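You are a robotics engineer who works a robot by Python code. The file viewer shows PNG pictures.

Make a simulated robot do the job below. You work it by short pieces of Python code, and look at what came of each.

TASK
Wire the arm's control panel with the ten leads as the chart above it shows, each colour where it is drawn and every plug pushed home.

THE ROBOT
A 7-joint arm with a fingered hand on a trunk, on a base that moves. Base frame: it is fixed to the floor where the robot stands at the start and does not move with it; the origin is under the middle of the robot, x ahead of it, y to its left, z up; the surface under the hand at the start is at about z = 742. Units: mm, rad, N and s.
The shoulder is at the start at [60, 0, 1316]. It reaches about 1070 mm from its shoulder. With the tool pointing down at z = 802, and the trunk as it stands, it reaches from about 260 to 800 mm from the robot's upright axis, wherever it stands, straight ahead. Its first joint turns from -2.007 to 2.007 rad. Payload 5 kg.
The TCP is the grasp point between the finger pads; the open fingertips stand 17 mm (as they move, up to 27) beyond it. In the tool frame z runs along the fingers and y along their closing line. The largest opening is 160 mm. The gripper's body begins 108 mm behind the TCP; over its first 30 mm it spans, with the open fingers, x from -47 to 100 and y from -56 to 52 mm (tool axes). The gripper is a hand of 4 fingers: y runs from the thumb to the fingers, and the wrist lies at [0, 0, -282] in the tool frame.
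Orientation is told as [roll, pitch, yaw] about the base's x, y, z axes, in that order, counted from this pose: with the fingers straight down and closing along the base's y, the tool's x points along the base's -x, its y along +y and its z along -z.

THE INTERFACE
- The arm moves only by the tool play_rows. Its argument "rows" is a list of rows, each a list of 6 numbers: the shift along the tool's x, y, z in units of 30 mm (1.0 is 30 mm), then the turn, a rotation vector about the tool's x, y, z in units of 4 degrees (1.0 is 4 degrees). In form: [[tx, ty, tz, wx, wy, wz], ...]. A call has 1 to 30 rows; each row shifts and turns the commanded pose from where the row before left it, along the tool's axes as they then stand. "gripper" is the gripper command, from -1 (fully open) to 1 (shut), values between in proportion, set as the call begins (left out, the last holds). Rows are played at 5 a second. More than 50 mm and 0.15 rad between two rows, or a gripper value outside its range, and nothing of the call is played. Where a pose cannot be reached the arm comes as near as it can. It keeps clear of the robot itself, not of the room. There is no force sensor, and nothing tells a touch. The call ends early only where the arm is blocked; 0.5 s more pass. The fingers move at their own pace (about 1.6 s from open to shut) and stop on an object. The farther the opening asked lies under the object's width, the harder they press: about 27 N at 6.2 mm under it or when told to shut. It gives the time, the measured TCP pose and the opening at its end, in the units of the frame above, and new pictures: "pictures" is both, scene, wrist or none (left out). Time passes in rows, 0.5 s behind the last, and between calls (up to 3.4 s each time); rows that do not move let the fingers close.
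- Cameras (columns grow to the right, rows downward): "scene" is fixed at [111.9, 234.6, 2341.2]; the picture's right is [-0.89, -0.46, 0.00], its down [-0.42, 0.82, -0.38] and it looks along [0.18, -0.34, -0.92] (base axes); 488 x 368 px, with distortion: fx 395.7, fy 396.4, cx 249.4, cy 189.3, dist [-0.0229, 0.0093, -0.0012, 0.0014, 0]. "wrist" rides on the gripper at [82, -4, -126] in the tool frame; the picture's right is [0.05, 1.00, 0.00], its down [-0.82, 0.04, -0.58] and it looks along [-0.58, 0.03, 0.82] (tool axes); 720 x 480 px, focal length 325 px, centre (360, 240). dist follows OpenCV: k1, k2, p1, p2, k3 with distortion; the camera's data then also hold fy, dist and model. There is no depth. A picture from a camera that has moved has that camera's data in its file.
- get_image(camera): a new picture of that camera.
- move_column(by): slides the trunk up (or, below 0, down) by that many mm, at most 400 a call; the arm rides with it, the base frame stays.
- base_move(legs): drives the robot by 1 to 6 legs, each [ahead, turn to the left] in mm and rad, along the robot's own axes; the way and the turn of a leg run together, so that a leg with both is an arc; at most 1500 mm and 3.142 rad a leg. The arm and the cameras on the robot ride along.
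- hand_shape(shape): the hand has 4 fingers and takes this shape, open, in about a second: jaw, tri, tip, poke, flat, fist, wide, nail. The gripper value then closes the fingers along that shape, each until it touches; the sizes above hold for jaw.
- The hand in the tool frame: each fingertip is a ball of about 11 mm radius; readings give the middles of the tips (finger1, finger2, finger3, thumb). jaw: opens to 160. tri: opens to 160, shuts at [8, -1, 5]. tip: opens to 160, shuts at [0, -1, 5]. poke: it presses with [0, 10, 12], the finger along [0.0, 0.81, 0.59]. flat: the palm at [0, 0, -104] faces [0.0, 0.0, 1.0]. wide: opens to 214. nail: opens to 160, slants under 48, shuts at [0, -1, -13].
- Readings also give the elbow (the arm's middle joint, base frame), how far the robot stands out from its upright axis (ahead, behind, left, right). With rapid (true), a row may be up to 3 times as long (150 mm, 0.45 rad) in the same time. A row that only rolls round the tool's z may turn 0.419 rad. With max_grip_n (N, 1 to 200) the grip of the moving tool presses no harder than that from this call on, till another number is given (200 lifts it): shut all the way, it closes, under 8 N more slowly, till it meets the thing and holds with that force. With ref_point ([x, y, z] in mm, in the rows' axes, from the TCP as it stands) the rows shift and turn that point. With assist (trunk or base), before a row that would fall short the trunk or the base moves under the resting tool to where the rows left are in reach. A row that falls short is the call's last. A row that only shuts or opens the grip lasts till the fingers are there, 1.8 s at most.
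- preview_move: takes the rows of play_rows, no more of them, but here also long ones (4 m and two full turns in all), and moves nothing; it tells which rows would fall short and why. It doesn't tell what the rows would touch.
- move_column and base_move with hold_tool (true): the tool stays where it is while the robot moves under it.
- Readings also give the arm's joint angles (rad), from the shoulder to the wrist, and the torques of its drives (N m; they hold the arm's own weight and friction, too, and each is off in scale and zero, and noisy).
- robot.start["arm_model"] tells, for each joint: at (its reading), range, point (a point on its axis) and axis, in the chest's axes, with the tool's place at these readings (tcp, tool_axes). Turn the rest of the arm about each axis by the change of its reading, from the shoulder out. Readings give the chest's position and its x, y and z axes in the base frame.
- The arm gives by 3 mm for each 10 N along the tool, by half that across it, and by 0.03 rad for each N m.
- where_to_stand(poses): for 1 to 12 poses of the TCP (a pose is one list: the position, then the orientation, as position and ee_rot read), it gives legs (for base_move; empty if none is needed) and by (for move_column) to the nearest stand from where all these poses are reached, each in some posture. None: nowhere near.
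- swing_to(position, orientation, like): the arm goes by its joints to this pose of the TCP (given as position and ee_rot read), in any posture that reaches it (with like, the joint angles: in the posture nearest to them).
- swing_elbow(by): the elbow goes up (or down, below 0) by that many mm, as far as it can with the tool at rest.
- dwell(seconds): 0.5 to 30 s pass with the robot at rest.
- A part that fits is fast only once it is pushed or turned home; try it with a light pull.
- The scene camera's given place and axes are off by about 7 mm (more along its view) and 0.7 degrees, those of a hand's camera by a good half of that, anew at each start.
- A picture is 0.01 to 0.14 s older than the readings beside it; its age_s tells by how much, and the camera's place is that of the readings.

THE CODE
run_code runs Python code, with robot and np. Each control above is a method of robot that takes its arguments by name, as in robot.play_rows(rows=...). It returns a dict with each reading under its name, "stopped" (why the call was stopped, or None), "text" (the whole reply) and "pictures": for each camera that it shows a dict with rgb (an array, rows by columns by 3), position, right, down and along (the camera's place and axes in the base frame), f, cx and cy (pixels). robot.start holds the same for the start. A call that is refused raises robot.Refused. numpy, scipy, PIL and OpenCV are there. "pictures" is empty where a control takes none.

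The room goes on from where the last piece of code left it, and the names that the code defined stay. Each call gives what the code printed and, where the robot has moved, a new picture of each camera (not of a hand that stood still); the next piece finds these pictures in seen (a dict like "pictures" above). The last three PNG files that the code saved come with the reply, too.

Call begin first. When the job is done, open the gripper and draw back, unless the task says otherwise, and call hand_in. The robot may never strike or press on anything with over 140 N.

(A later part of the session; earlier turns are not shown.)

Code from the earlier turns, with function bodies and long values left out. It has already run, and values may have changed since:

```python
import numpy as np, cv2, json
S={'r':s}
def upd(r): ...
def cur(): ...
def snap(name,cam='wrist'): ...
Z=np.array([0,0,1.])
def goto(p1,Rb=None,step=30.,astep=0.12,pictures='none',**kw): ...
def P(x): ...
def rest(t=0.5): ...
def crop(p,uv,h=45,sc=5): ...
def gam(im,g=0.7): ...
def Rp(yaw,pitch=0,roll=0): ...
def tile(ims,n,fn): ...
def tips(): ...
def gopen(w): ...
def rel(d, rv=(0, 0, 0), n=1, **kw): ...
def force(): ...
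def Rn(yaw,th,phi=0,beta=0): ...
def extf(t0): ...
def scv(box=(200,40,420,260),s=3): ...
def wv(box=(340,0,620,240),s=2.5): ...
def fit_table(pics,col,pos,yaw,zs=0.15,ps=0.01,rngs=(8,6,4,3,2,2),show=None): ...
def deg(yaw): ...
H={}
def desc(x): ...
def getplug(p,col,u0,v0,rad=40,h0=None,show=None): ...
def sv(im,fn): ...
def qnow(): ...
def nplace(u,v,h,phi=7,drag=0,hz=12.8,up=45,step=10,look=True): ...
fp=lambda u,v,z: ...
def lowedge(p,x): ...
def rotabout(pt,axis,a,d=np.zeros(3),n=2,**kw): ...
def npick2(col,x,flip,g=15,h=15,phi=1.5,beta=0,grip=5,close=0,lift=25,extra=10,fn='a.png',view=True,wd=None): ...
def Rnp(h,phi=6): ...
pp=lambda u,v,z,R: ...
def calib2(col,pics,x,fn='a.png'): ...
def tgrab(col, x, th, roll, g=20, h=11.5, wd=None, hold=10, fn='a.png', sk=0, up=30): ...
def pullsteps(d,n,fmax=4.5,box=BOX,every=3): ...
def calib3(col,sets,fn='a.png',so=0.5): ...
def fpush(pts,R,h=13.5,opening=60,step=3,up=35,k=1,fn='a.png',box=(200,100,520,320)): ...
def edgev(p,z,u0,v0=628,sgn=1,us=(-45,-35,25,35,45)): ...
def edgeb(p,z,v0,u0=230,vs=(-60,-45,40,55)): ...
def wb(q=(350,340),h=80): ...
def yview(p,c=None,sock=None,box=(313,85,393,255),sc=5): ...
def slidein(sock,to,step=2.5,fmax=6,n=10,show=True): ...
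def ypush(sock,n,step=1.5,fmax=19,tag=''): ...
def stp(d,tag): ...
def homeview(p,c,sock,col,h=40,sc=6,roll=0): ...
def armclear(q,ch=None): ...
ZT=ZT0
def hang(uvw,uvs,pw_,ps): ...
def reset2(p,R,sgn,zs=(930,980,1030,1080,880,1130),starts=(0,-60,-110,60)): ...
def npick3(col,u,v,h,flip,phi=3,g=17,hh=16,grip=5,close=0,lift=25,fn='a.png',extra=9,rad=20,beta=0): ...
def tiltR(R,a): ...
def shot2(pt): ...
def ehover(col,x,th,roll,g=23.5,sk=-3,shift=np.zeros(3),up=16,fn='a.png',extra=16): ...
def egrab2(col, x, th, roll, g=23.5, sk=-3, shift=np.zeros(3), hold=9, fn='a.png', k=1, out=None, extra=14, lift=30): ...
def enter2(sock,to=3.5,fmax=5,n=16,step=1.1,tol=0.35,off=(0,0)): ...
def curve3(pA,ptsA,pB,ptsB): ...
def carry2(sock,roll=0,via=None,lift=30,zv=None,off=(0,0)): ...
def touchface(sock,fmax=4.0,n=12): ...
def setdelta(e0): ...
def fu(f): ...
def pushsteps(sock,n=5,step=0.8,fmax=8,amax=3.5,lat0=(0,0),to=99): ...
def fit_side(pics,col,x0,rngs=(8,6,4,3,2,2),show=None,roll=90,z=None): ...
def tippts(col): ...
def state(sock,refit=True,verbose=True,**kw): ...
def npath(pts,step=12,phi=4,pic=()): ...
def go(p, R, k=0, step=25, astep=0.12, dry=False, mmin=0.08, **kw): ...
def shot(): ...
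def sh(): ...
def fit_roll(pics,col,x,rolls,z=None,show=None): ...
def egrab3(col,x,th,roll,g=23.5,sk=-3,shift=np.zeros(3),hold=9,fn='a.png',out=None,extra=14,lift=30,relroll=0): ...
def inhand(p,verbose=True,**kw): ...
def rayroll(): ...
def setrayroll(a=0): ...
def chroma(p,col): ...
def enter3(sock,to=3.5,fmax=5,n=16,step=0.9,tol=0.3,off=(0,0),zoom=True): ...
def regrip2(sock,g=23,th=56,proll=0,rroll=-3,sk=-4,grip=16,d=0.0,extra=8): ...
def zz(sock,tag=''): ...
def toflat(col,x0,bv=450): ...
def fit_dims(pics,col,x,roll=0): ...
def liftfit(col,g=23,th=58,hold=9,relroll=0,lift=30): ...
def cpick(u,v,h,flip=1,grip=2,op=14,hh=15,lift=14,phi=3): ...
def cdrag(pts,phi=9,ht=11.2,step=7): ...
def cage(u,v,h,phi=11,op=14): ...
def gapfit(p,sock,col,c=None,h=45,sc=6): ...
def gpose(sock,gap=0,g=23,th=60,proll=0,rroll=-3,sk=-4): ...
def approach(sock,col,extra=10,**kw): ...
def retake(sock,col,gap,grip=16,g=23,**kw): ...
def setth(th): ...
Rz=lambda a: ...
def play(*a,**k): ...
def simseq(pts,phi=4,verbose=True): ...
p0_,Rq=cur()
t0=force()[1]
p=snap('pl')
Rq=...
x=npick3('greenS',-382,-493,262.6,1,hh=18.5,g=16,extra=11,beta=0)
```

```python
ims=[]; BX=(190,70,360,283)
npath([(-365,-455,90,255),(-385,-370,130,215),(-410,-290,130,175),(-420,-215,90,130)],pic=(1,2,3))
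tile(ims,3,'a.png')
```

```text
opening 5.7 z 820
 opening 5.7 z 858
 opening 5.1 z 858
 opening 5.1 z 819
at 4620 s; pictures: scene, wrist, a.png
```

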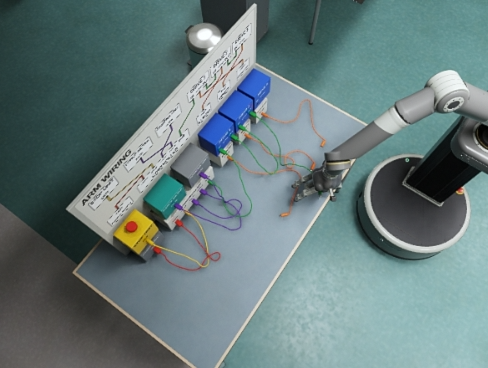

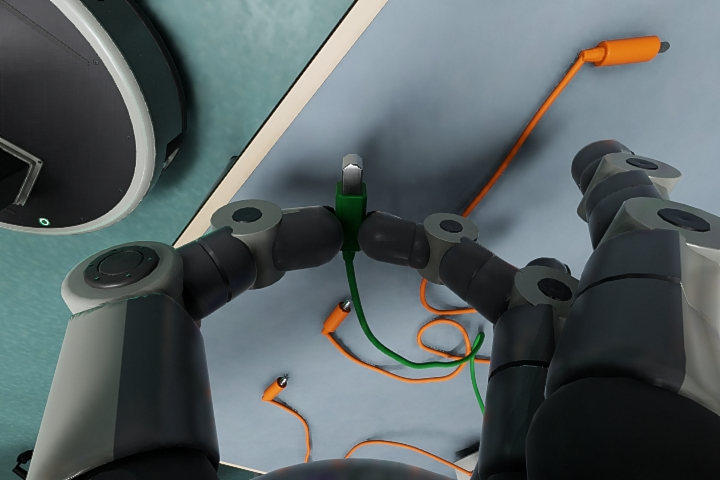

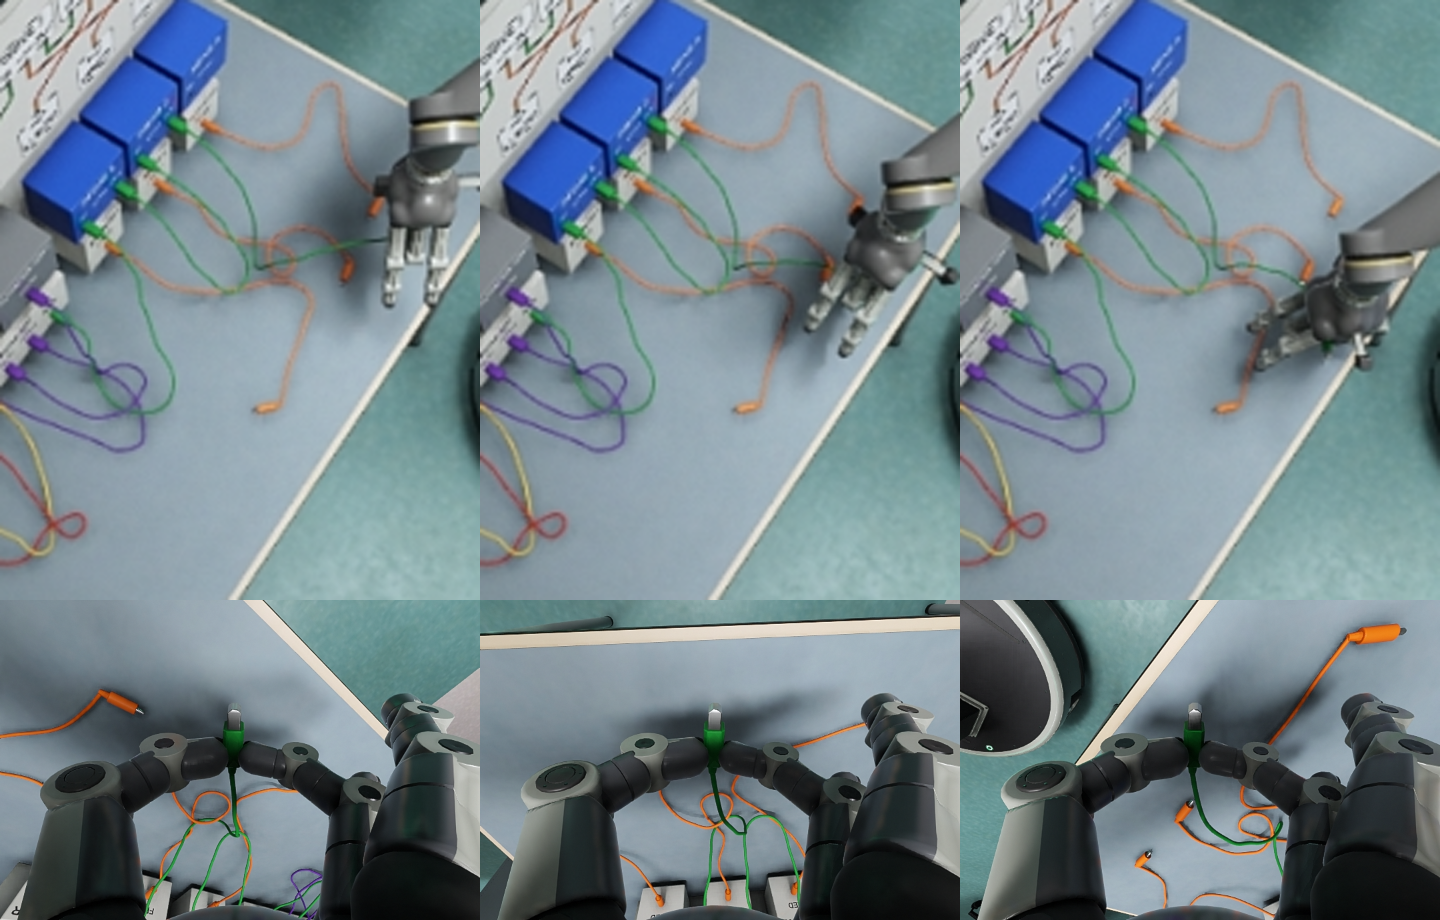

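```python
ims=[]
npath([(-432,-170,55,100),(-435,-145,35,85)],pic=(0,1))
tile(ims,2,'a.png')
x=nplace(-435,-140,85,phi=5,hz=17.5); print(desc(x))
```

```text
opening 5.0 z 783
 opening 5.0 z 764
tips [15.4 22.3 14.7 21.4] [1.4 0.5 5.1]
plug greenS P [-446.   -126.74  749.7 ] yaw 126.0 pitch,roll [ 0.01 -0.01] bias -0.3 n 72 med 0.09
(-446.0,-126.7) h126.0
at 4629 s; pictures: scene, wrist, a.png, b.png
```

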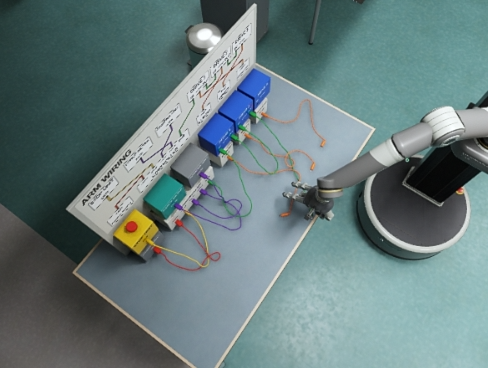

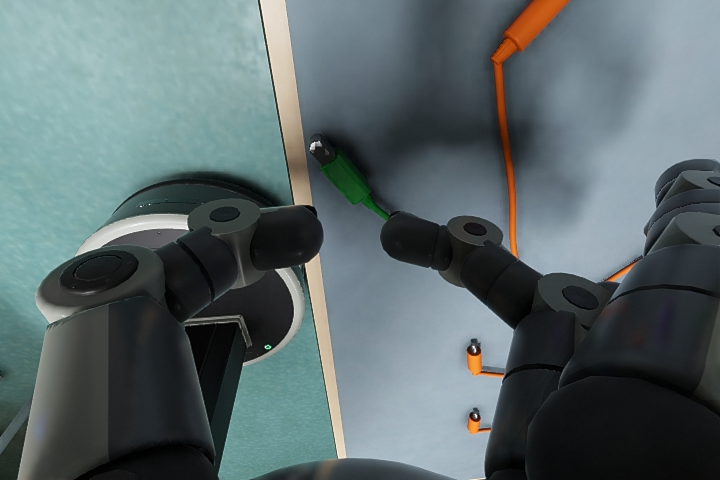

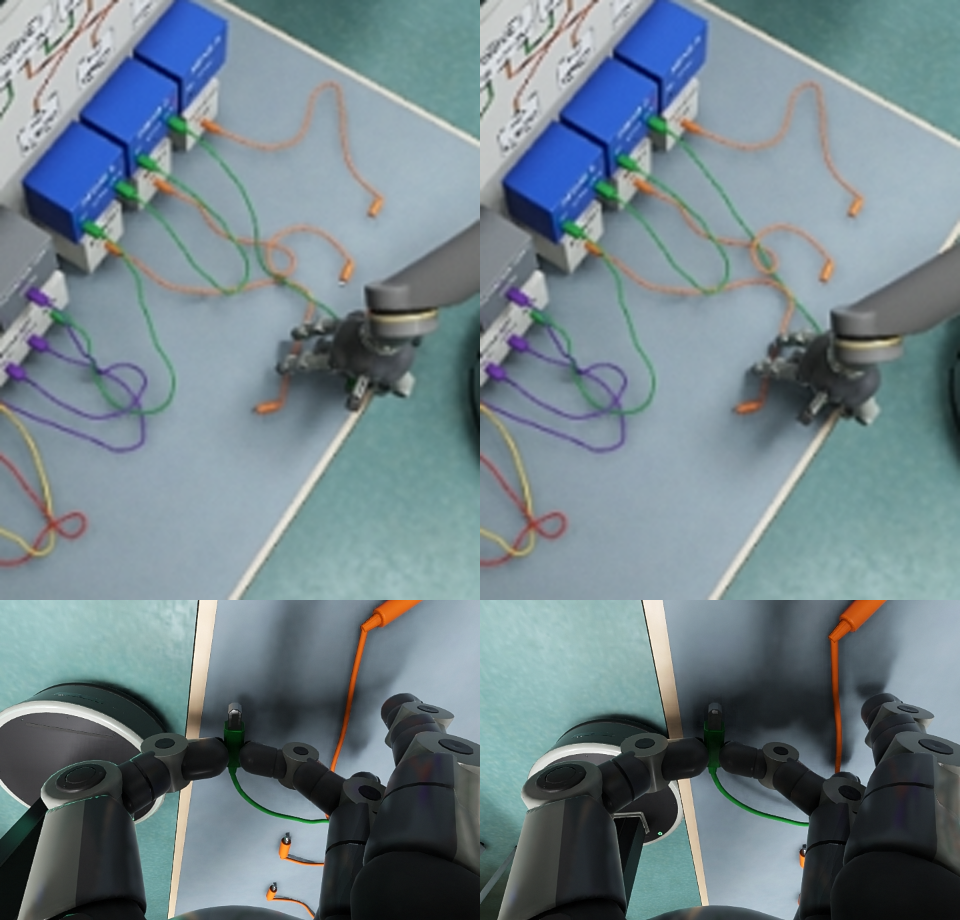

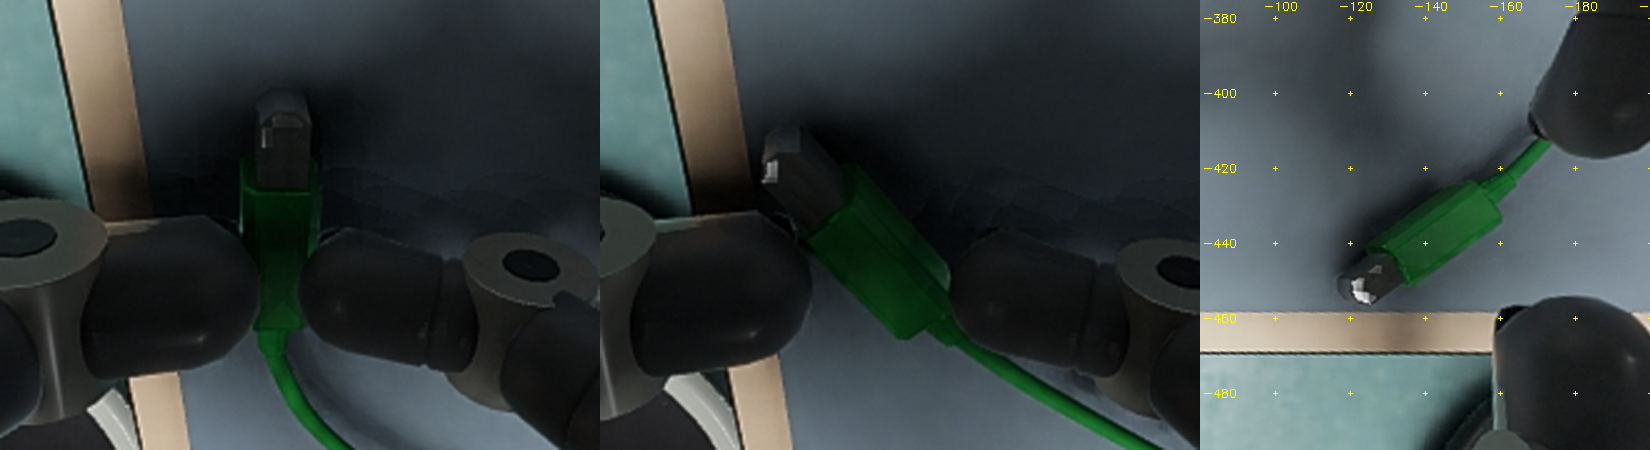

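```python
rel(Z*50,n=3); upd(robot.hand_shape(shape='tip')); play([[0]*6]*2,gripper=gopen(50),max_grip_n=10); rest()
def tiprollpose(x,s,h,phi=0,g=14):
    Rq=Rn(x[3]+np.pi,0,np.radians(phi)); a=Rp(x[3]); c_=np.r_[x[:2],ZT]-g*a[:,0]-s*a[:,1]+Z*h
    return c_-Rq@np.array(S['r']['fingertips'][1]),Rq
pq,Rq=tiprollpose(x,2.5,60); go(pq,Rq); rest(); p=snap('tr')
x=fit_table([p],'greenS',x[:3],x[3],rngs=(6,4,3,2,2),show='a.png'); print(S['r']['fingertips'],[P(t_).round(1) for t_ in tips()])
```

```text
plug greenS P [-445.65 -127.86  749.7 ] yaw 126.7 pitch,roll [-0.01 -0.05] bias -0.53 n 69 med 0.15
[[30.5, 122.8, -13.7], [0.2, 35.5, 7.0], [-29.5, 122.3, -11.7], [0.2, -38.4, 3.8]] [array([-380.6,  -58.9,  822.6]), array([-433.4, -134.6,  801.6]), array([-345.8, -107.7,  820.8]), array([-493.3, -178. ,  804.5])]
at 4638 s; pictures: scene, wrist, a.png
```

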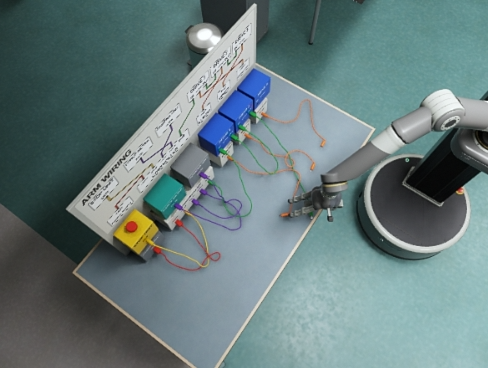

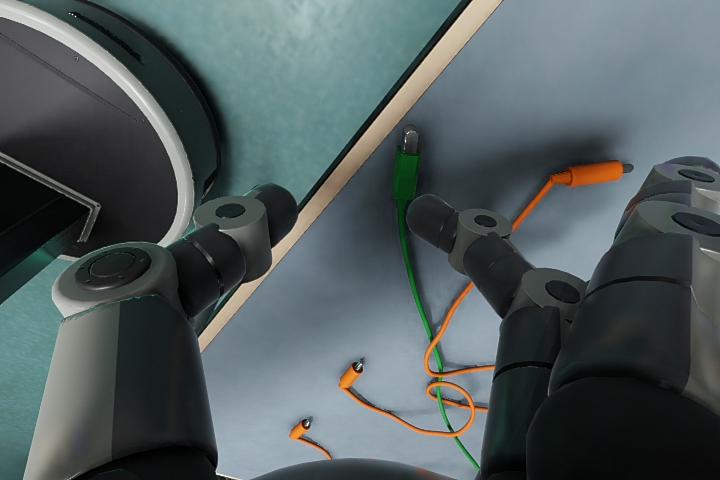

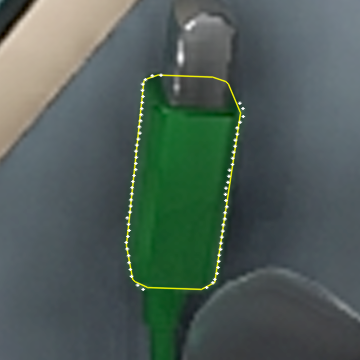

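```python
ims=[]
pq,Rq=tiprollpose(x,2.5,33); goto(pq,Rq,8); rest(); t0=force()[1]
for i in range(8):
    rel(-Z*1.2); f=extf(t0); print((tips()[1,2]-ZT).round(1),f.round(1),S['r']['fingertips'][1])
    if f[2]>2.0: break
ims.append(gam(crop(snap('t1'),(420,205),60,4)))
dr=-Rp(x[3])[:,1]
for i in range(3):
    rel(dr*6.5,n=3); print((tips()[1,2]-ZT).round(1),extf(t0).round(1),S['r']['fingertips'][1]); ims.append(gam(crop(snap('t1'),(420,205),60,4)))
tile(ims,4,'a.png')
```

```text
30.9 [-1.1 -1.   1.4] [0.2, 35.5, 7.0]
30.4 [-1.  -0.7  1.1] [0.2, 35.5, 7.0]
29.0 [-1.3 -0.8  1.1] [0.2, 35.5, 7.0]
27.0 [-0.6 -0.4 -0. ] [0.2, 35.5, 7.0]
26.9 [-0.5 -0.8  3.8] [0.2, 35.5, 7.0]
28.5 [-1.  -0.8  3.8] [0.8, 36.1, 6.2]
27.7 [-1.3 -0.9  0.6] [0.4, 34.2, 5.4]
27.0 [-1.  -1.  -0.1] [-0.3, 34.7, 5.8]
at 4645 s; pictures: scene, wrist, a.png
```

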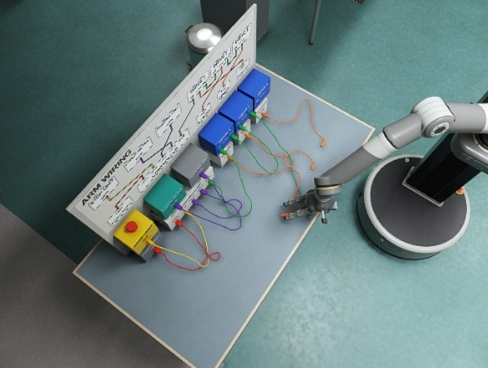

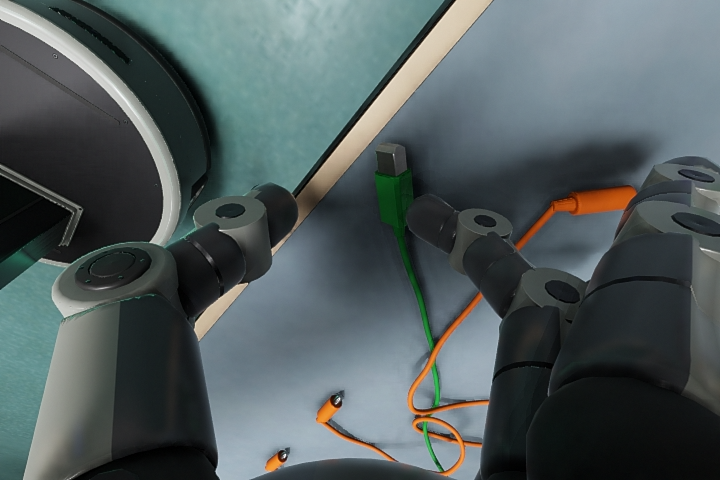

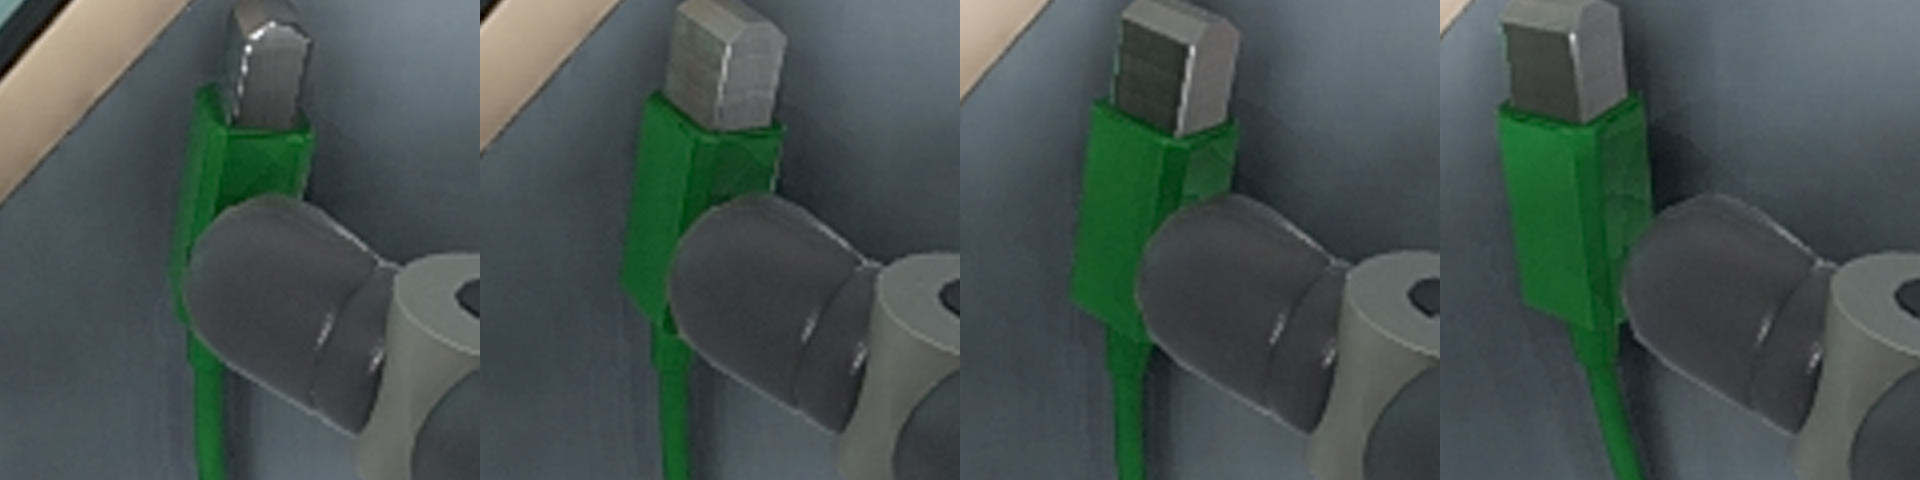

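```python
ims=[]
for i in range(2):
    rel(dr*6.5,n=3); ims.append(gam(crop(snap('t1'),(400,205),60,4)))
rel(Z*30,n=3); rest(); p=snap('t2'); ims.append(gam(crop(p,(380,180),60,4))); tile(ims,3,'a.png')
x=getplug(p,'green',-438,-122,30,130,show='b.png'); print(desc(x))
```

```text
plug green P [-443.83 -124.8   748.2 ] yaw 139.2 pitch,roll [ 0.   -0.01] bias 1.14 n 71 med 0.07
(-443.8,-124.8) h139.2
at 4649 s; pictures: scene, wrist, a.png, b.png
```

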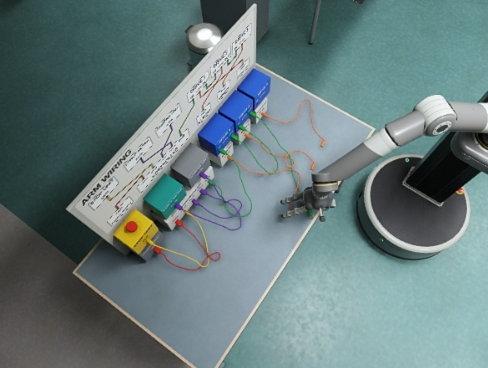

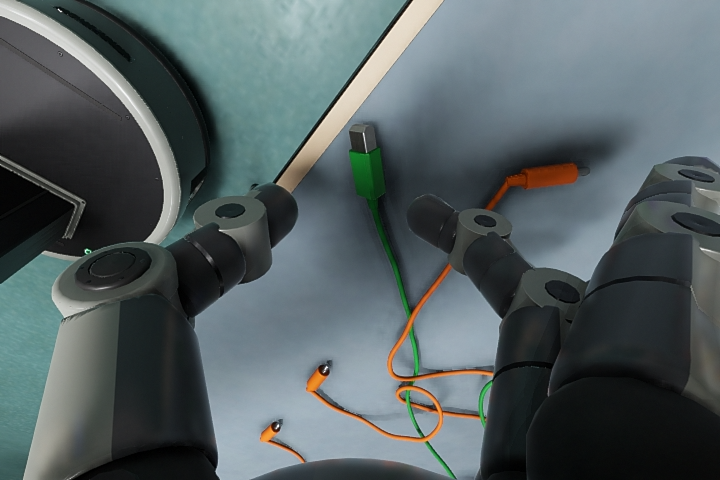

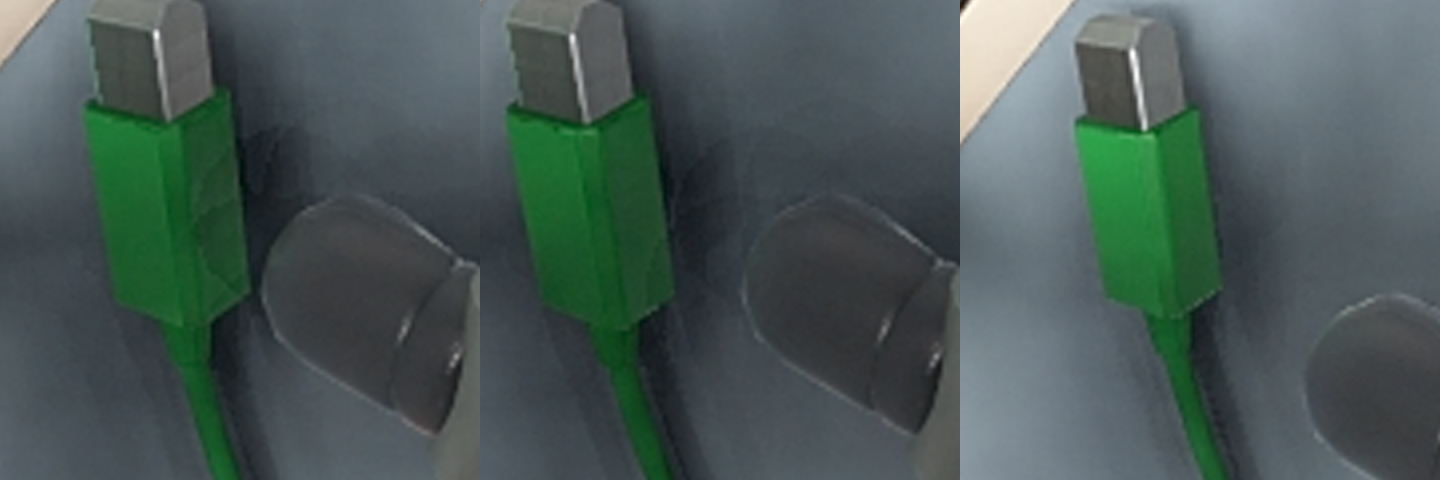

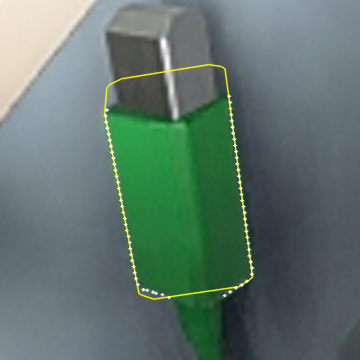

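```python
x=fit_roll([p],'green',np.r_[x[:2],ZT+8.7,x[3]],(-45,-35),show='b.png')
ims=[]; dr=-Rp(x[3])[:,1]
pq,Rq=tiprollpose(x,0,45); go(pq,Rq,step=12); rest(); p2=snap('t3'); x=fit_roll([p,p2],'green',x,(-45,))
pq,Rq=tiprollpose(x,0,33); goto(pq,Rq,8); rest(); t0=force()[1]
for i in range(8):
    rel(-Z*1.2); f=extf(t0); print((tips()[1,2]-ZT).round(1),f.round(1),S['r']['fingertips'][1])
    if f[2]>2.4 or tips()[1,2]-ZT<26.5: break
ims.append(gam(crop(snap('t1'),(420,205),60,4)))
for i in range(2):
    rel(dr*6.5-Z*1.5,n=3); print((tips()[1,2]-ZT).round(1),extf(t0).round(1),S['r']['fingertips'][1]); ims.append(gam(crop(snap('t1'),(420,205),60,4)))
rel(Z*30,n=3); rest(); p=snap('t2'); ims.append(gam(crop(p,(410,180),60,4))); tile(ims,4,'a.png')
```

```text
-45 [-441.3 -127.5  746.3] 139.2 [  0. -42.] 71 0.06
-35 [-441.3 -127.6  746.1] 139.3 [  0. -41.] 71 0.06
-45 [-440.5 -127.9  750.9] 139.1 [ -2. -57.] 123 0.11
31.4 [-0.5 -0.8  0.6] [-0.3, 34.7, 5.8]
30.4 [ 0.6  0.7 -0.4] [-0.3, 34.7, 5.8]
30.1 [0.3 0.2 1.7] [-0.3, 34.7, 5.8]
30.1 [-0.3 -0.5  4. ] [-0.3, 34.7, 5.8]
25.8 [0.4 0.7 0.4] [0.2, 36.5, 6.7]
25.7 [-0.3 -0.5  0.1] [0.6, 33.6, 6.0]
at 4657 s; pictures: scene, wrist, b.png, a.png
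```

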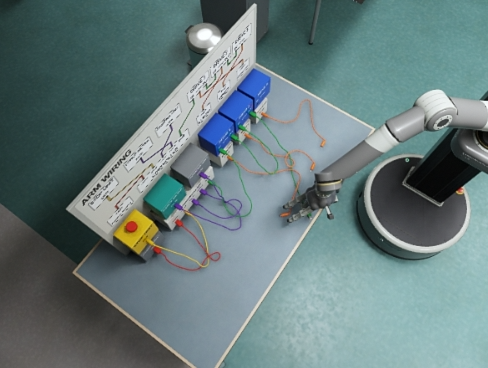

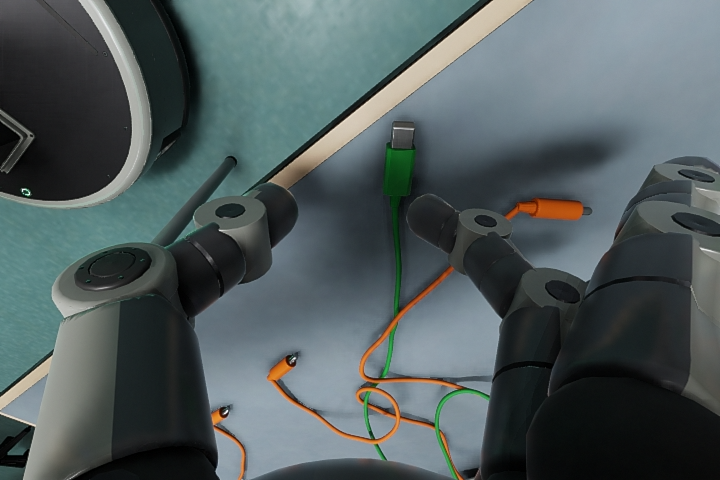

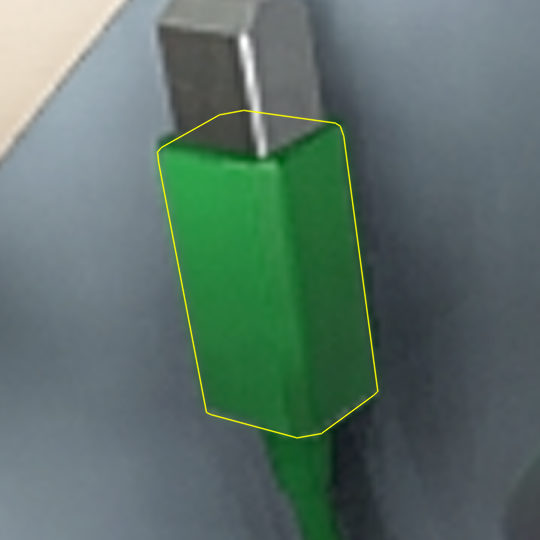

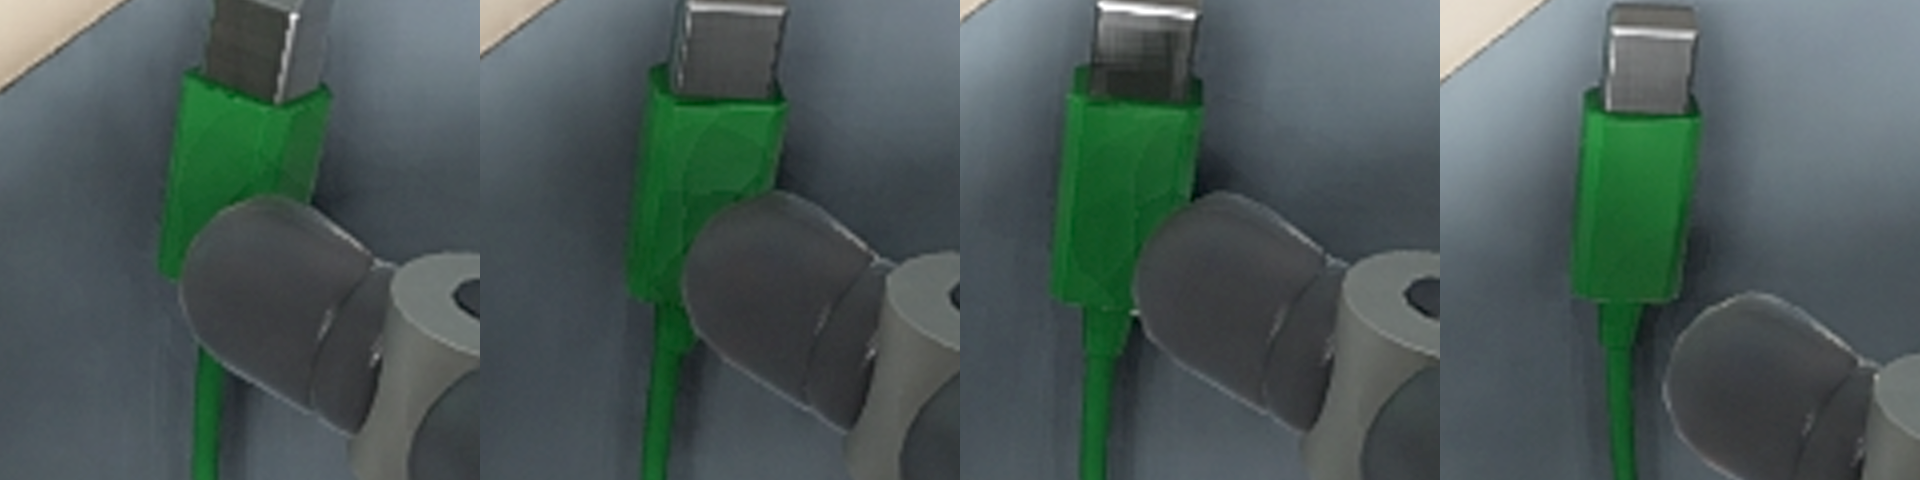

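```python
x=getplug(p,'green',-436,-122,30,139); print(desc(x))
rel(Z*45,n=3)
u_,v_,_=P(x[:3])
x=npick3('green',u_,v_,deg(x[3]),1,hh=16,g=17,extra=9)
print(qnow().round(2))
```

```text
plug green P [-439.86 -123.03  748.2 ] yaw 139.8 pitch,roll [-0.01 -0.02] bias -0.71 n 72 med 0.14
(-439.9,-123.0) h139.8
plug green P [-441.22 -123.13  748.2 ] yaw 140.0 pitch,roll [ 0.   -0.02] bias -0.55 n 79 med 0.07
plug green P [-440.71 -122.22  748.2 ] yaw 140.2 pitch,roll [ 0.01 -0.01] bias -0.25 n 88 med 0.07
down [22.7 15.3 20.  14.6] [-0.2 -0.3 -0.5]
held 10.7 [[29.7, 101.8, 2.0], [0.4, 14.2, -12.5], [-29.7, 111.7, -2.1], [0.1, -20.7, -14.0]]
[ 0.78  1.12  0.2   1.22 -0.5   0.91 -0.07]
at 4672 s; pictures: scene, wrist, a.png
```

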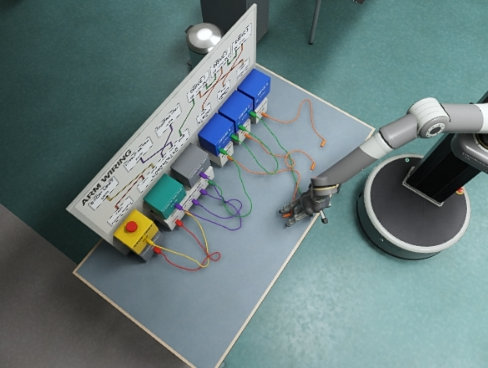

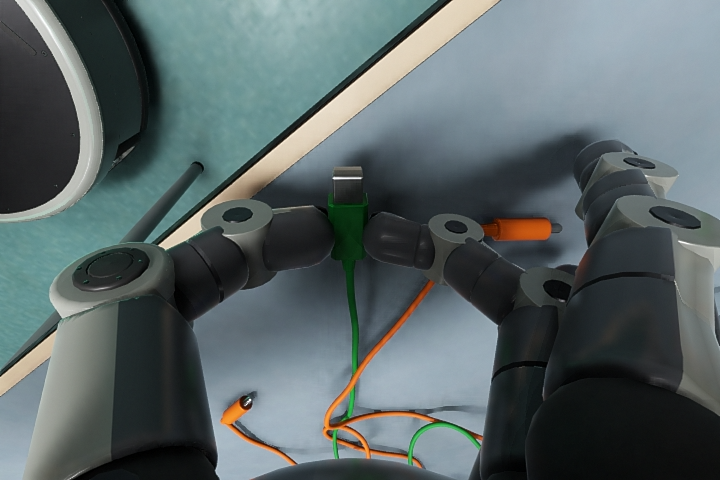

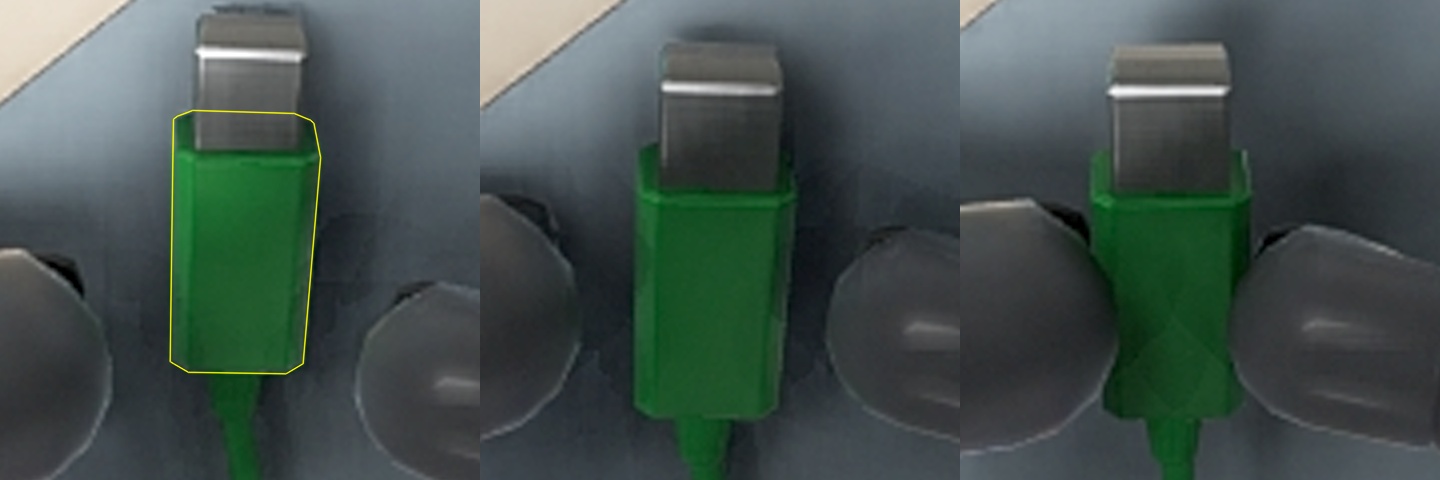

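```python
p=snap('z'); sv(wv((280,330,500,480),5),'a.png'); sv(cv2.resize(scv((215,100,345,235),7),None,fx=1,fy=1),'b.png')
```

```text
at 4672 s; pictures: a.png, b.png
```

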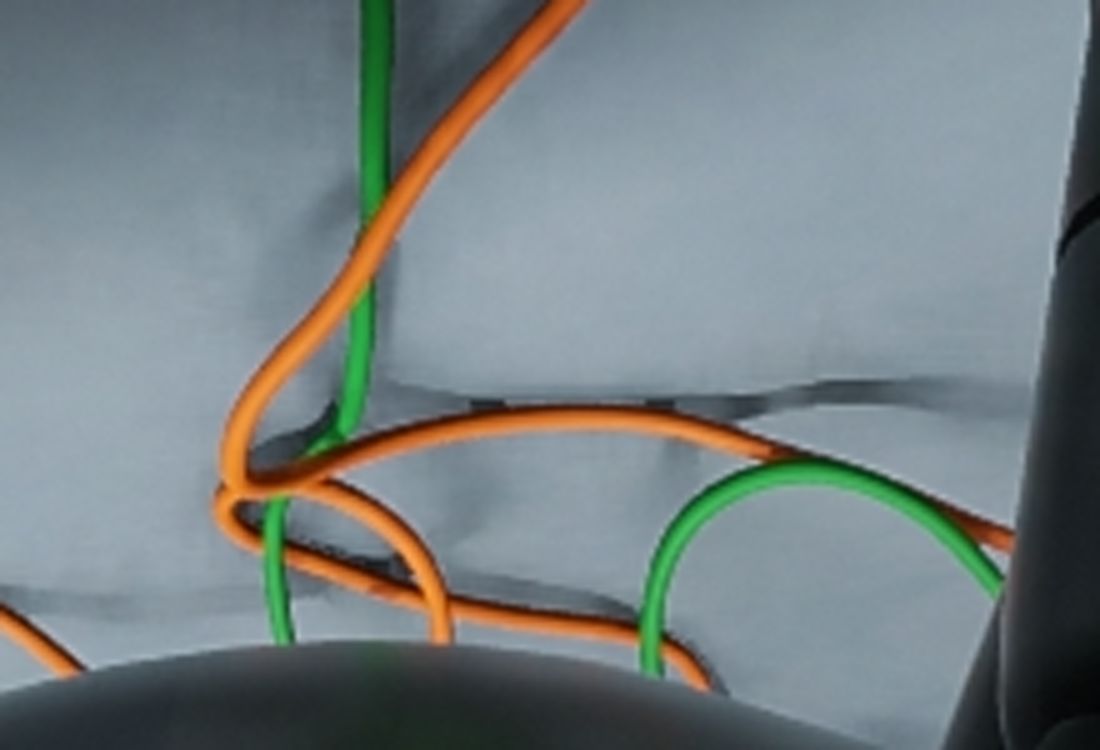

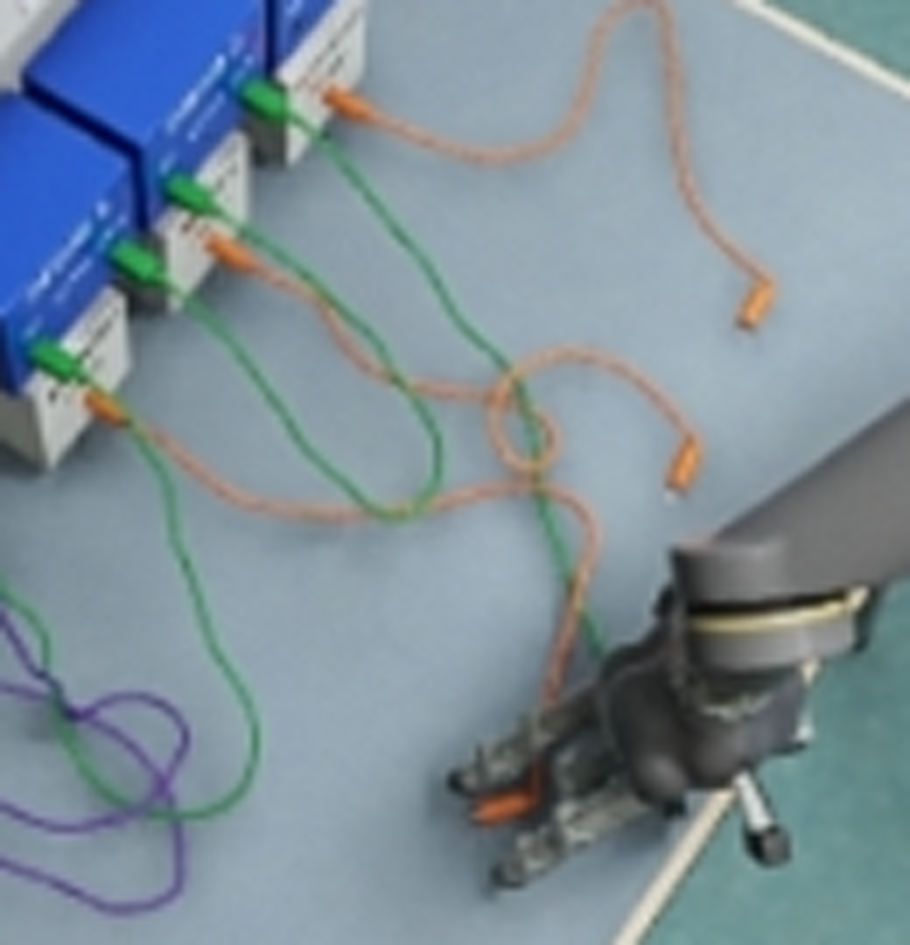

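```python
ims=[]
npath([(-425,-200,100,145),(-420,-290,120,150),(-440,-330,70,110),(-452,-290,35,90)],pic=(1,2,3))
tile(ims,3,'a.png')
```

```text
opening 10.7 z 829
 opening 10.7 z 850
 opening 10.7 z 798
 opening 10.7 z 766
at 4680 s; pictures: scene, wrist, a.png
```

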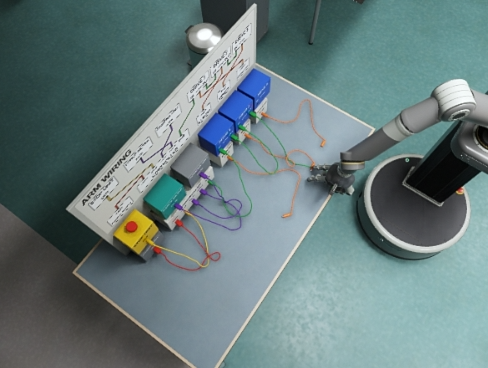

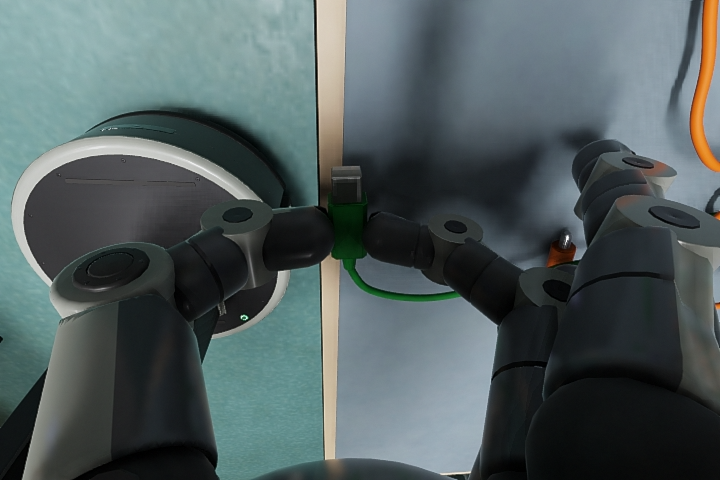

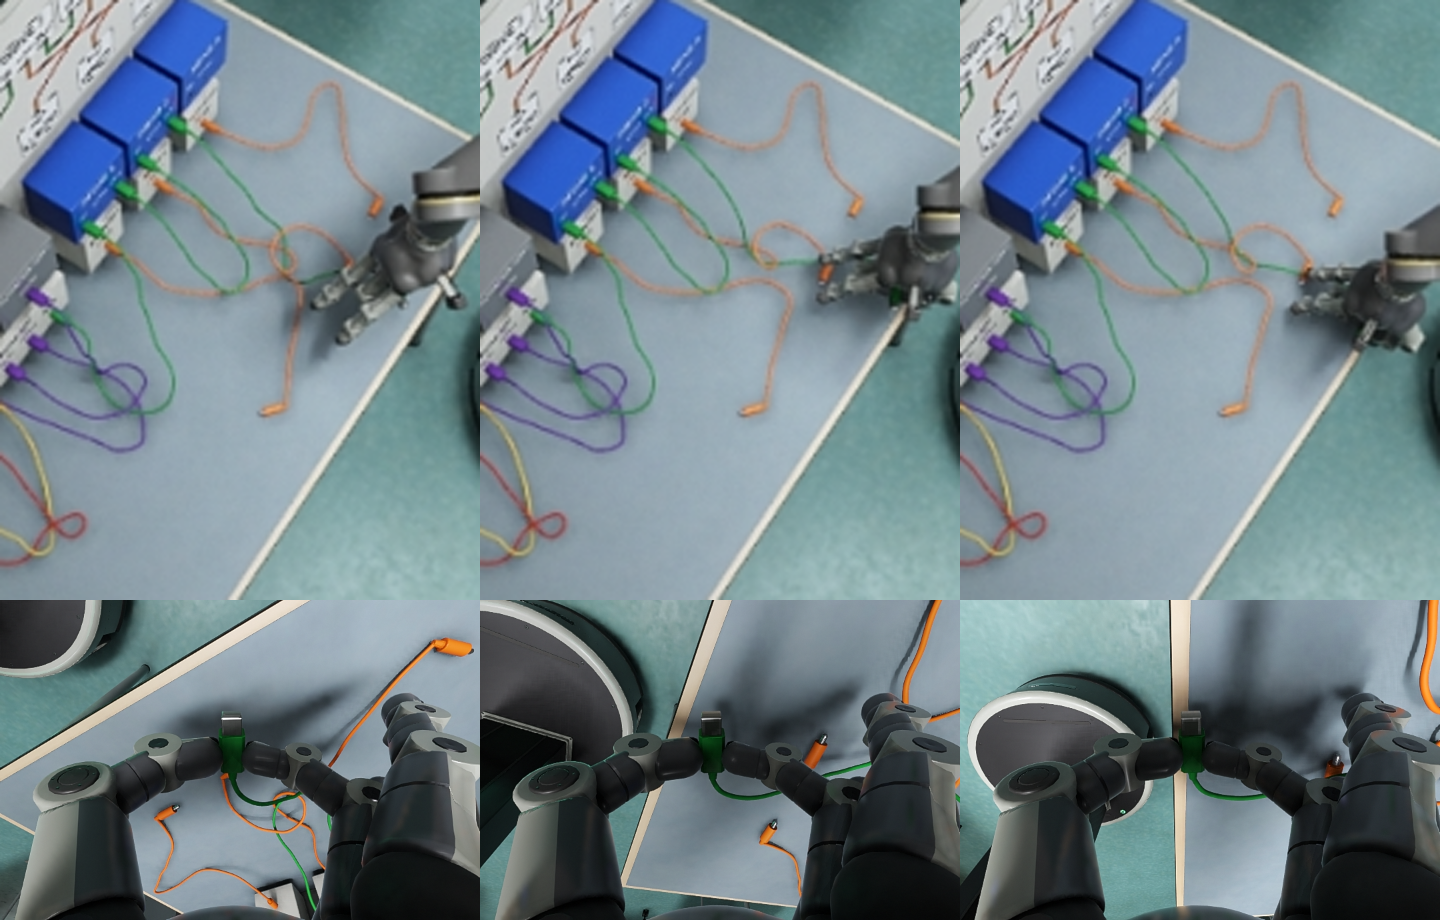

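```python
ims=[]
npath([(-457,-240,26,86),(-458,-190,24,80)],phi=7,pic=(0,1))
tile(ims,2,'a.png')
```

```text
opening 7.7 z 752
 opening 7.8 z 754
at 4685 s; pictures: scene, wrist, a.png
```

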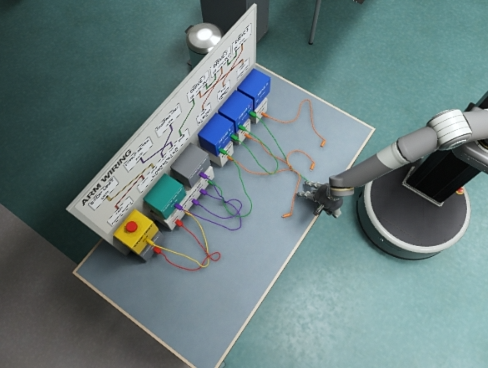

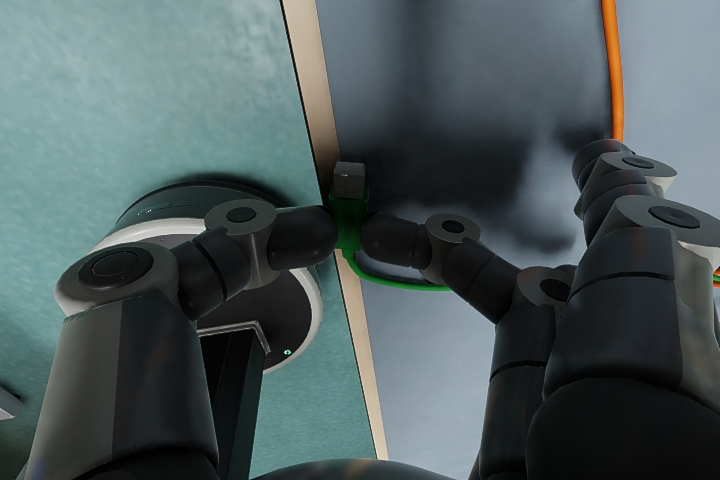

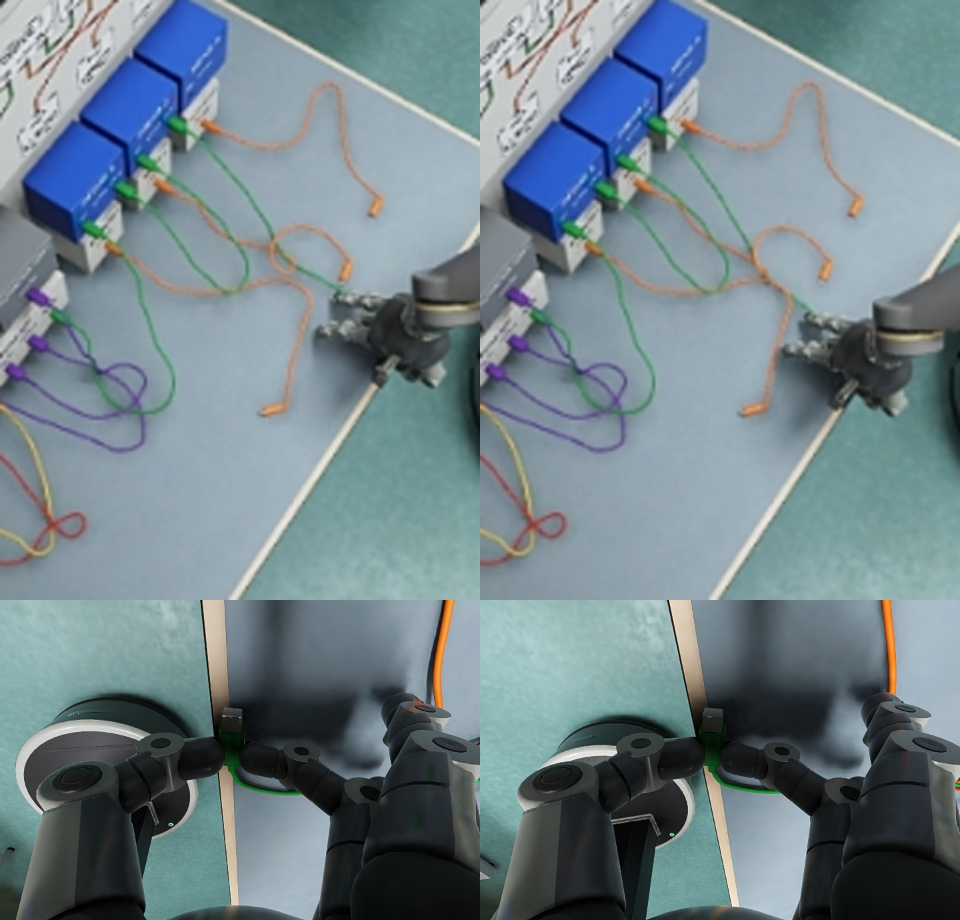

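```python
ims=[]
npath([(-445,-230,90,110),(-450,-310,170,160),(-450,-400,190,185)],pic=(0,1,2))
tile(ims,3,'a.png'); sv(scv((215,100,345,235),7),'b.png')
```

```text
opening 7.9 z 819
 opening 7.8 z 899
 opening 7.8 z 920
at 4691 s; pictures: scene, wrist, a.png, b.png
```

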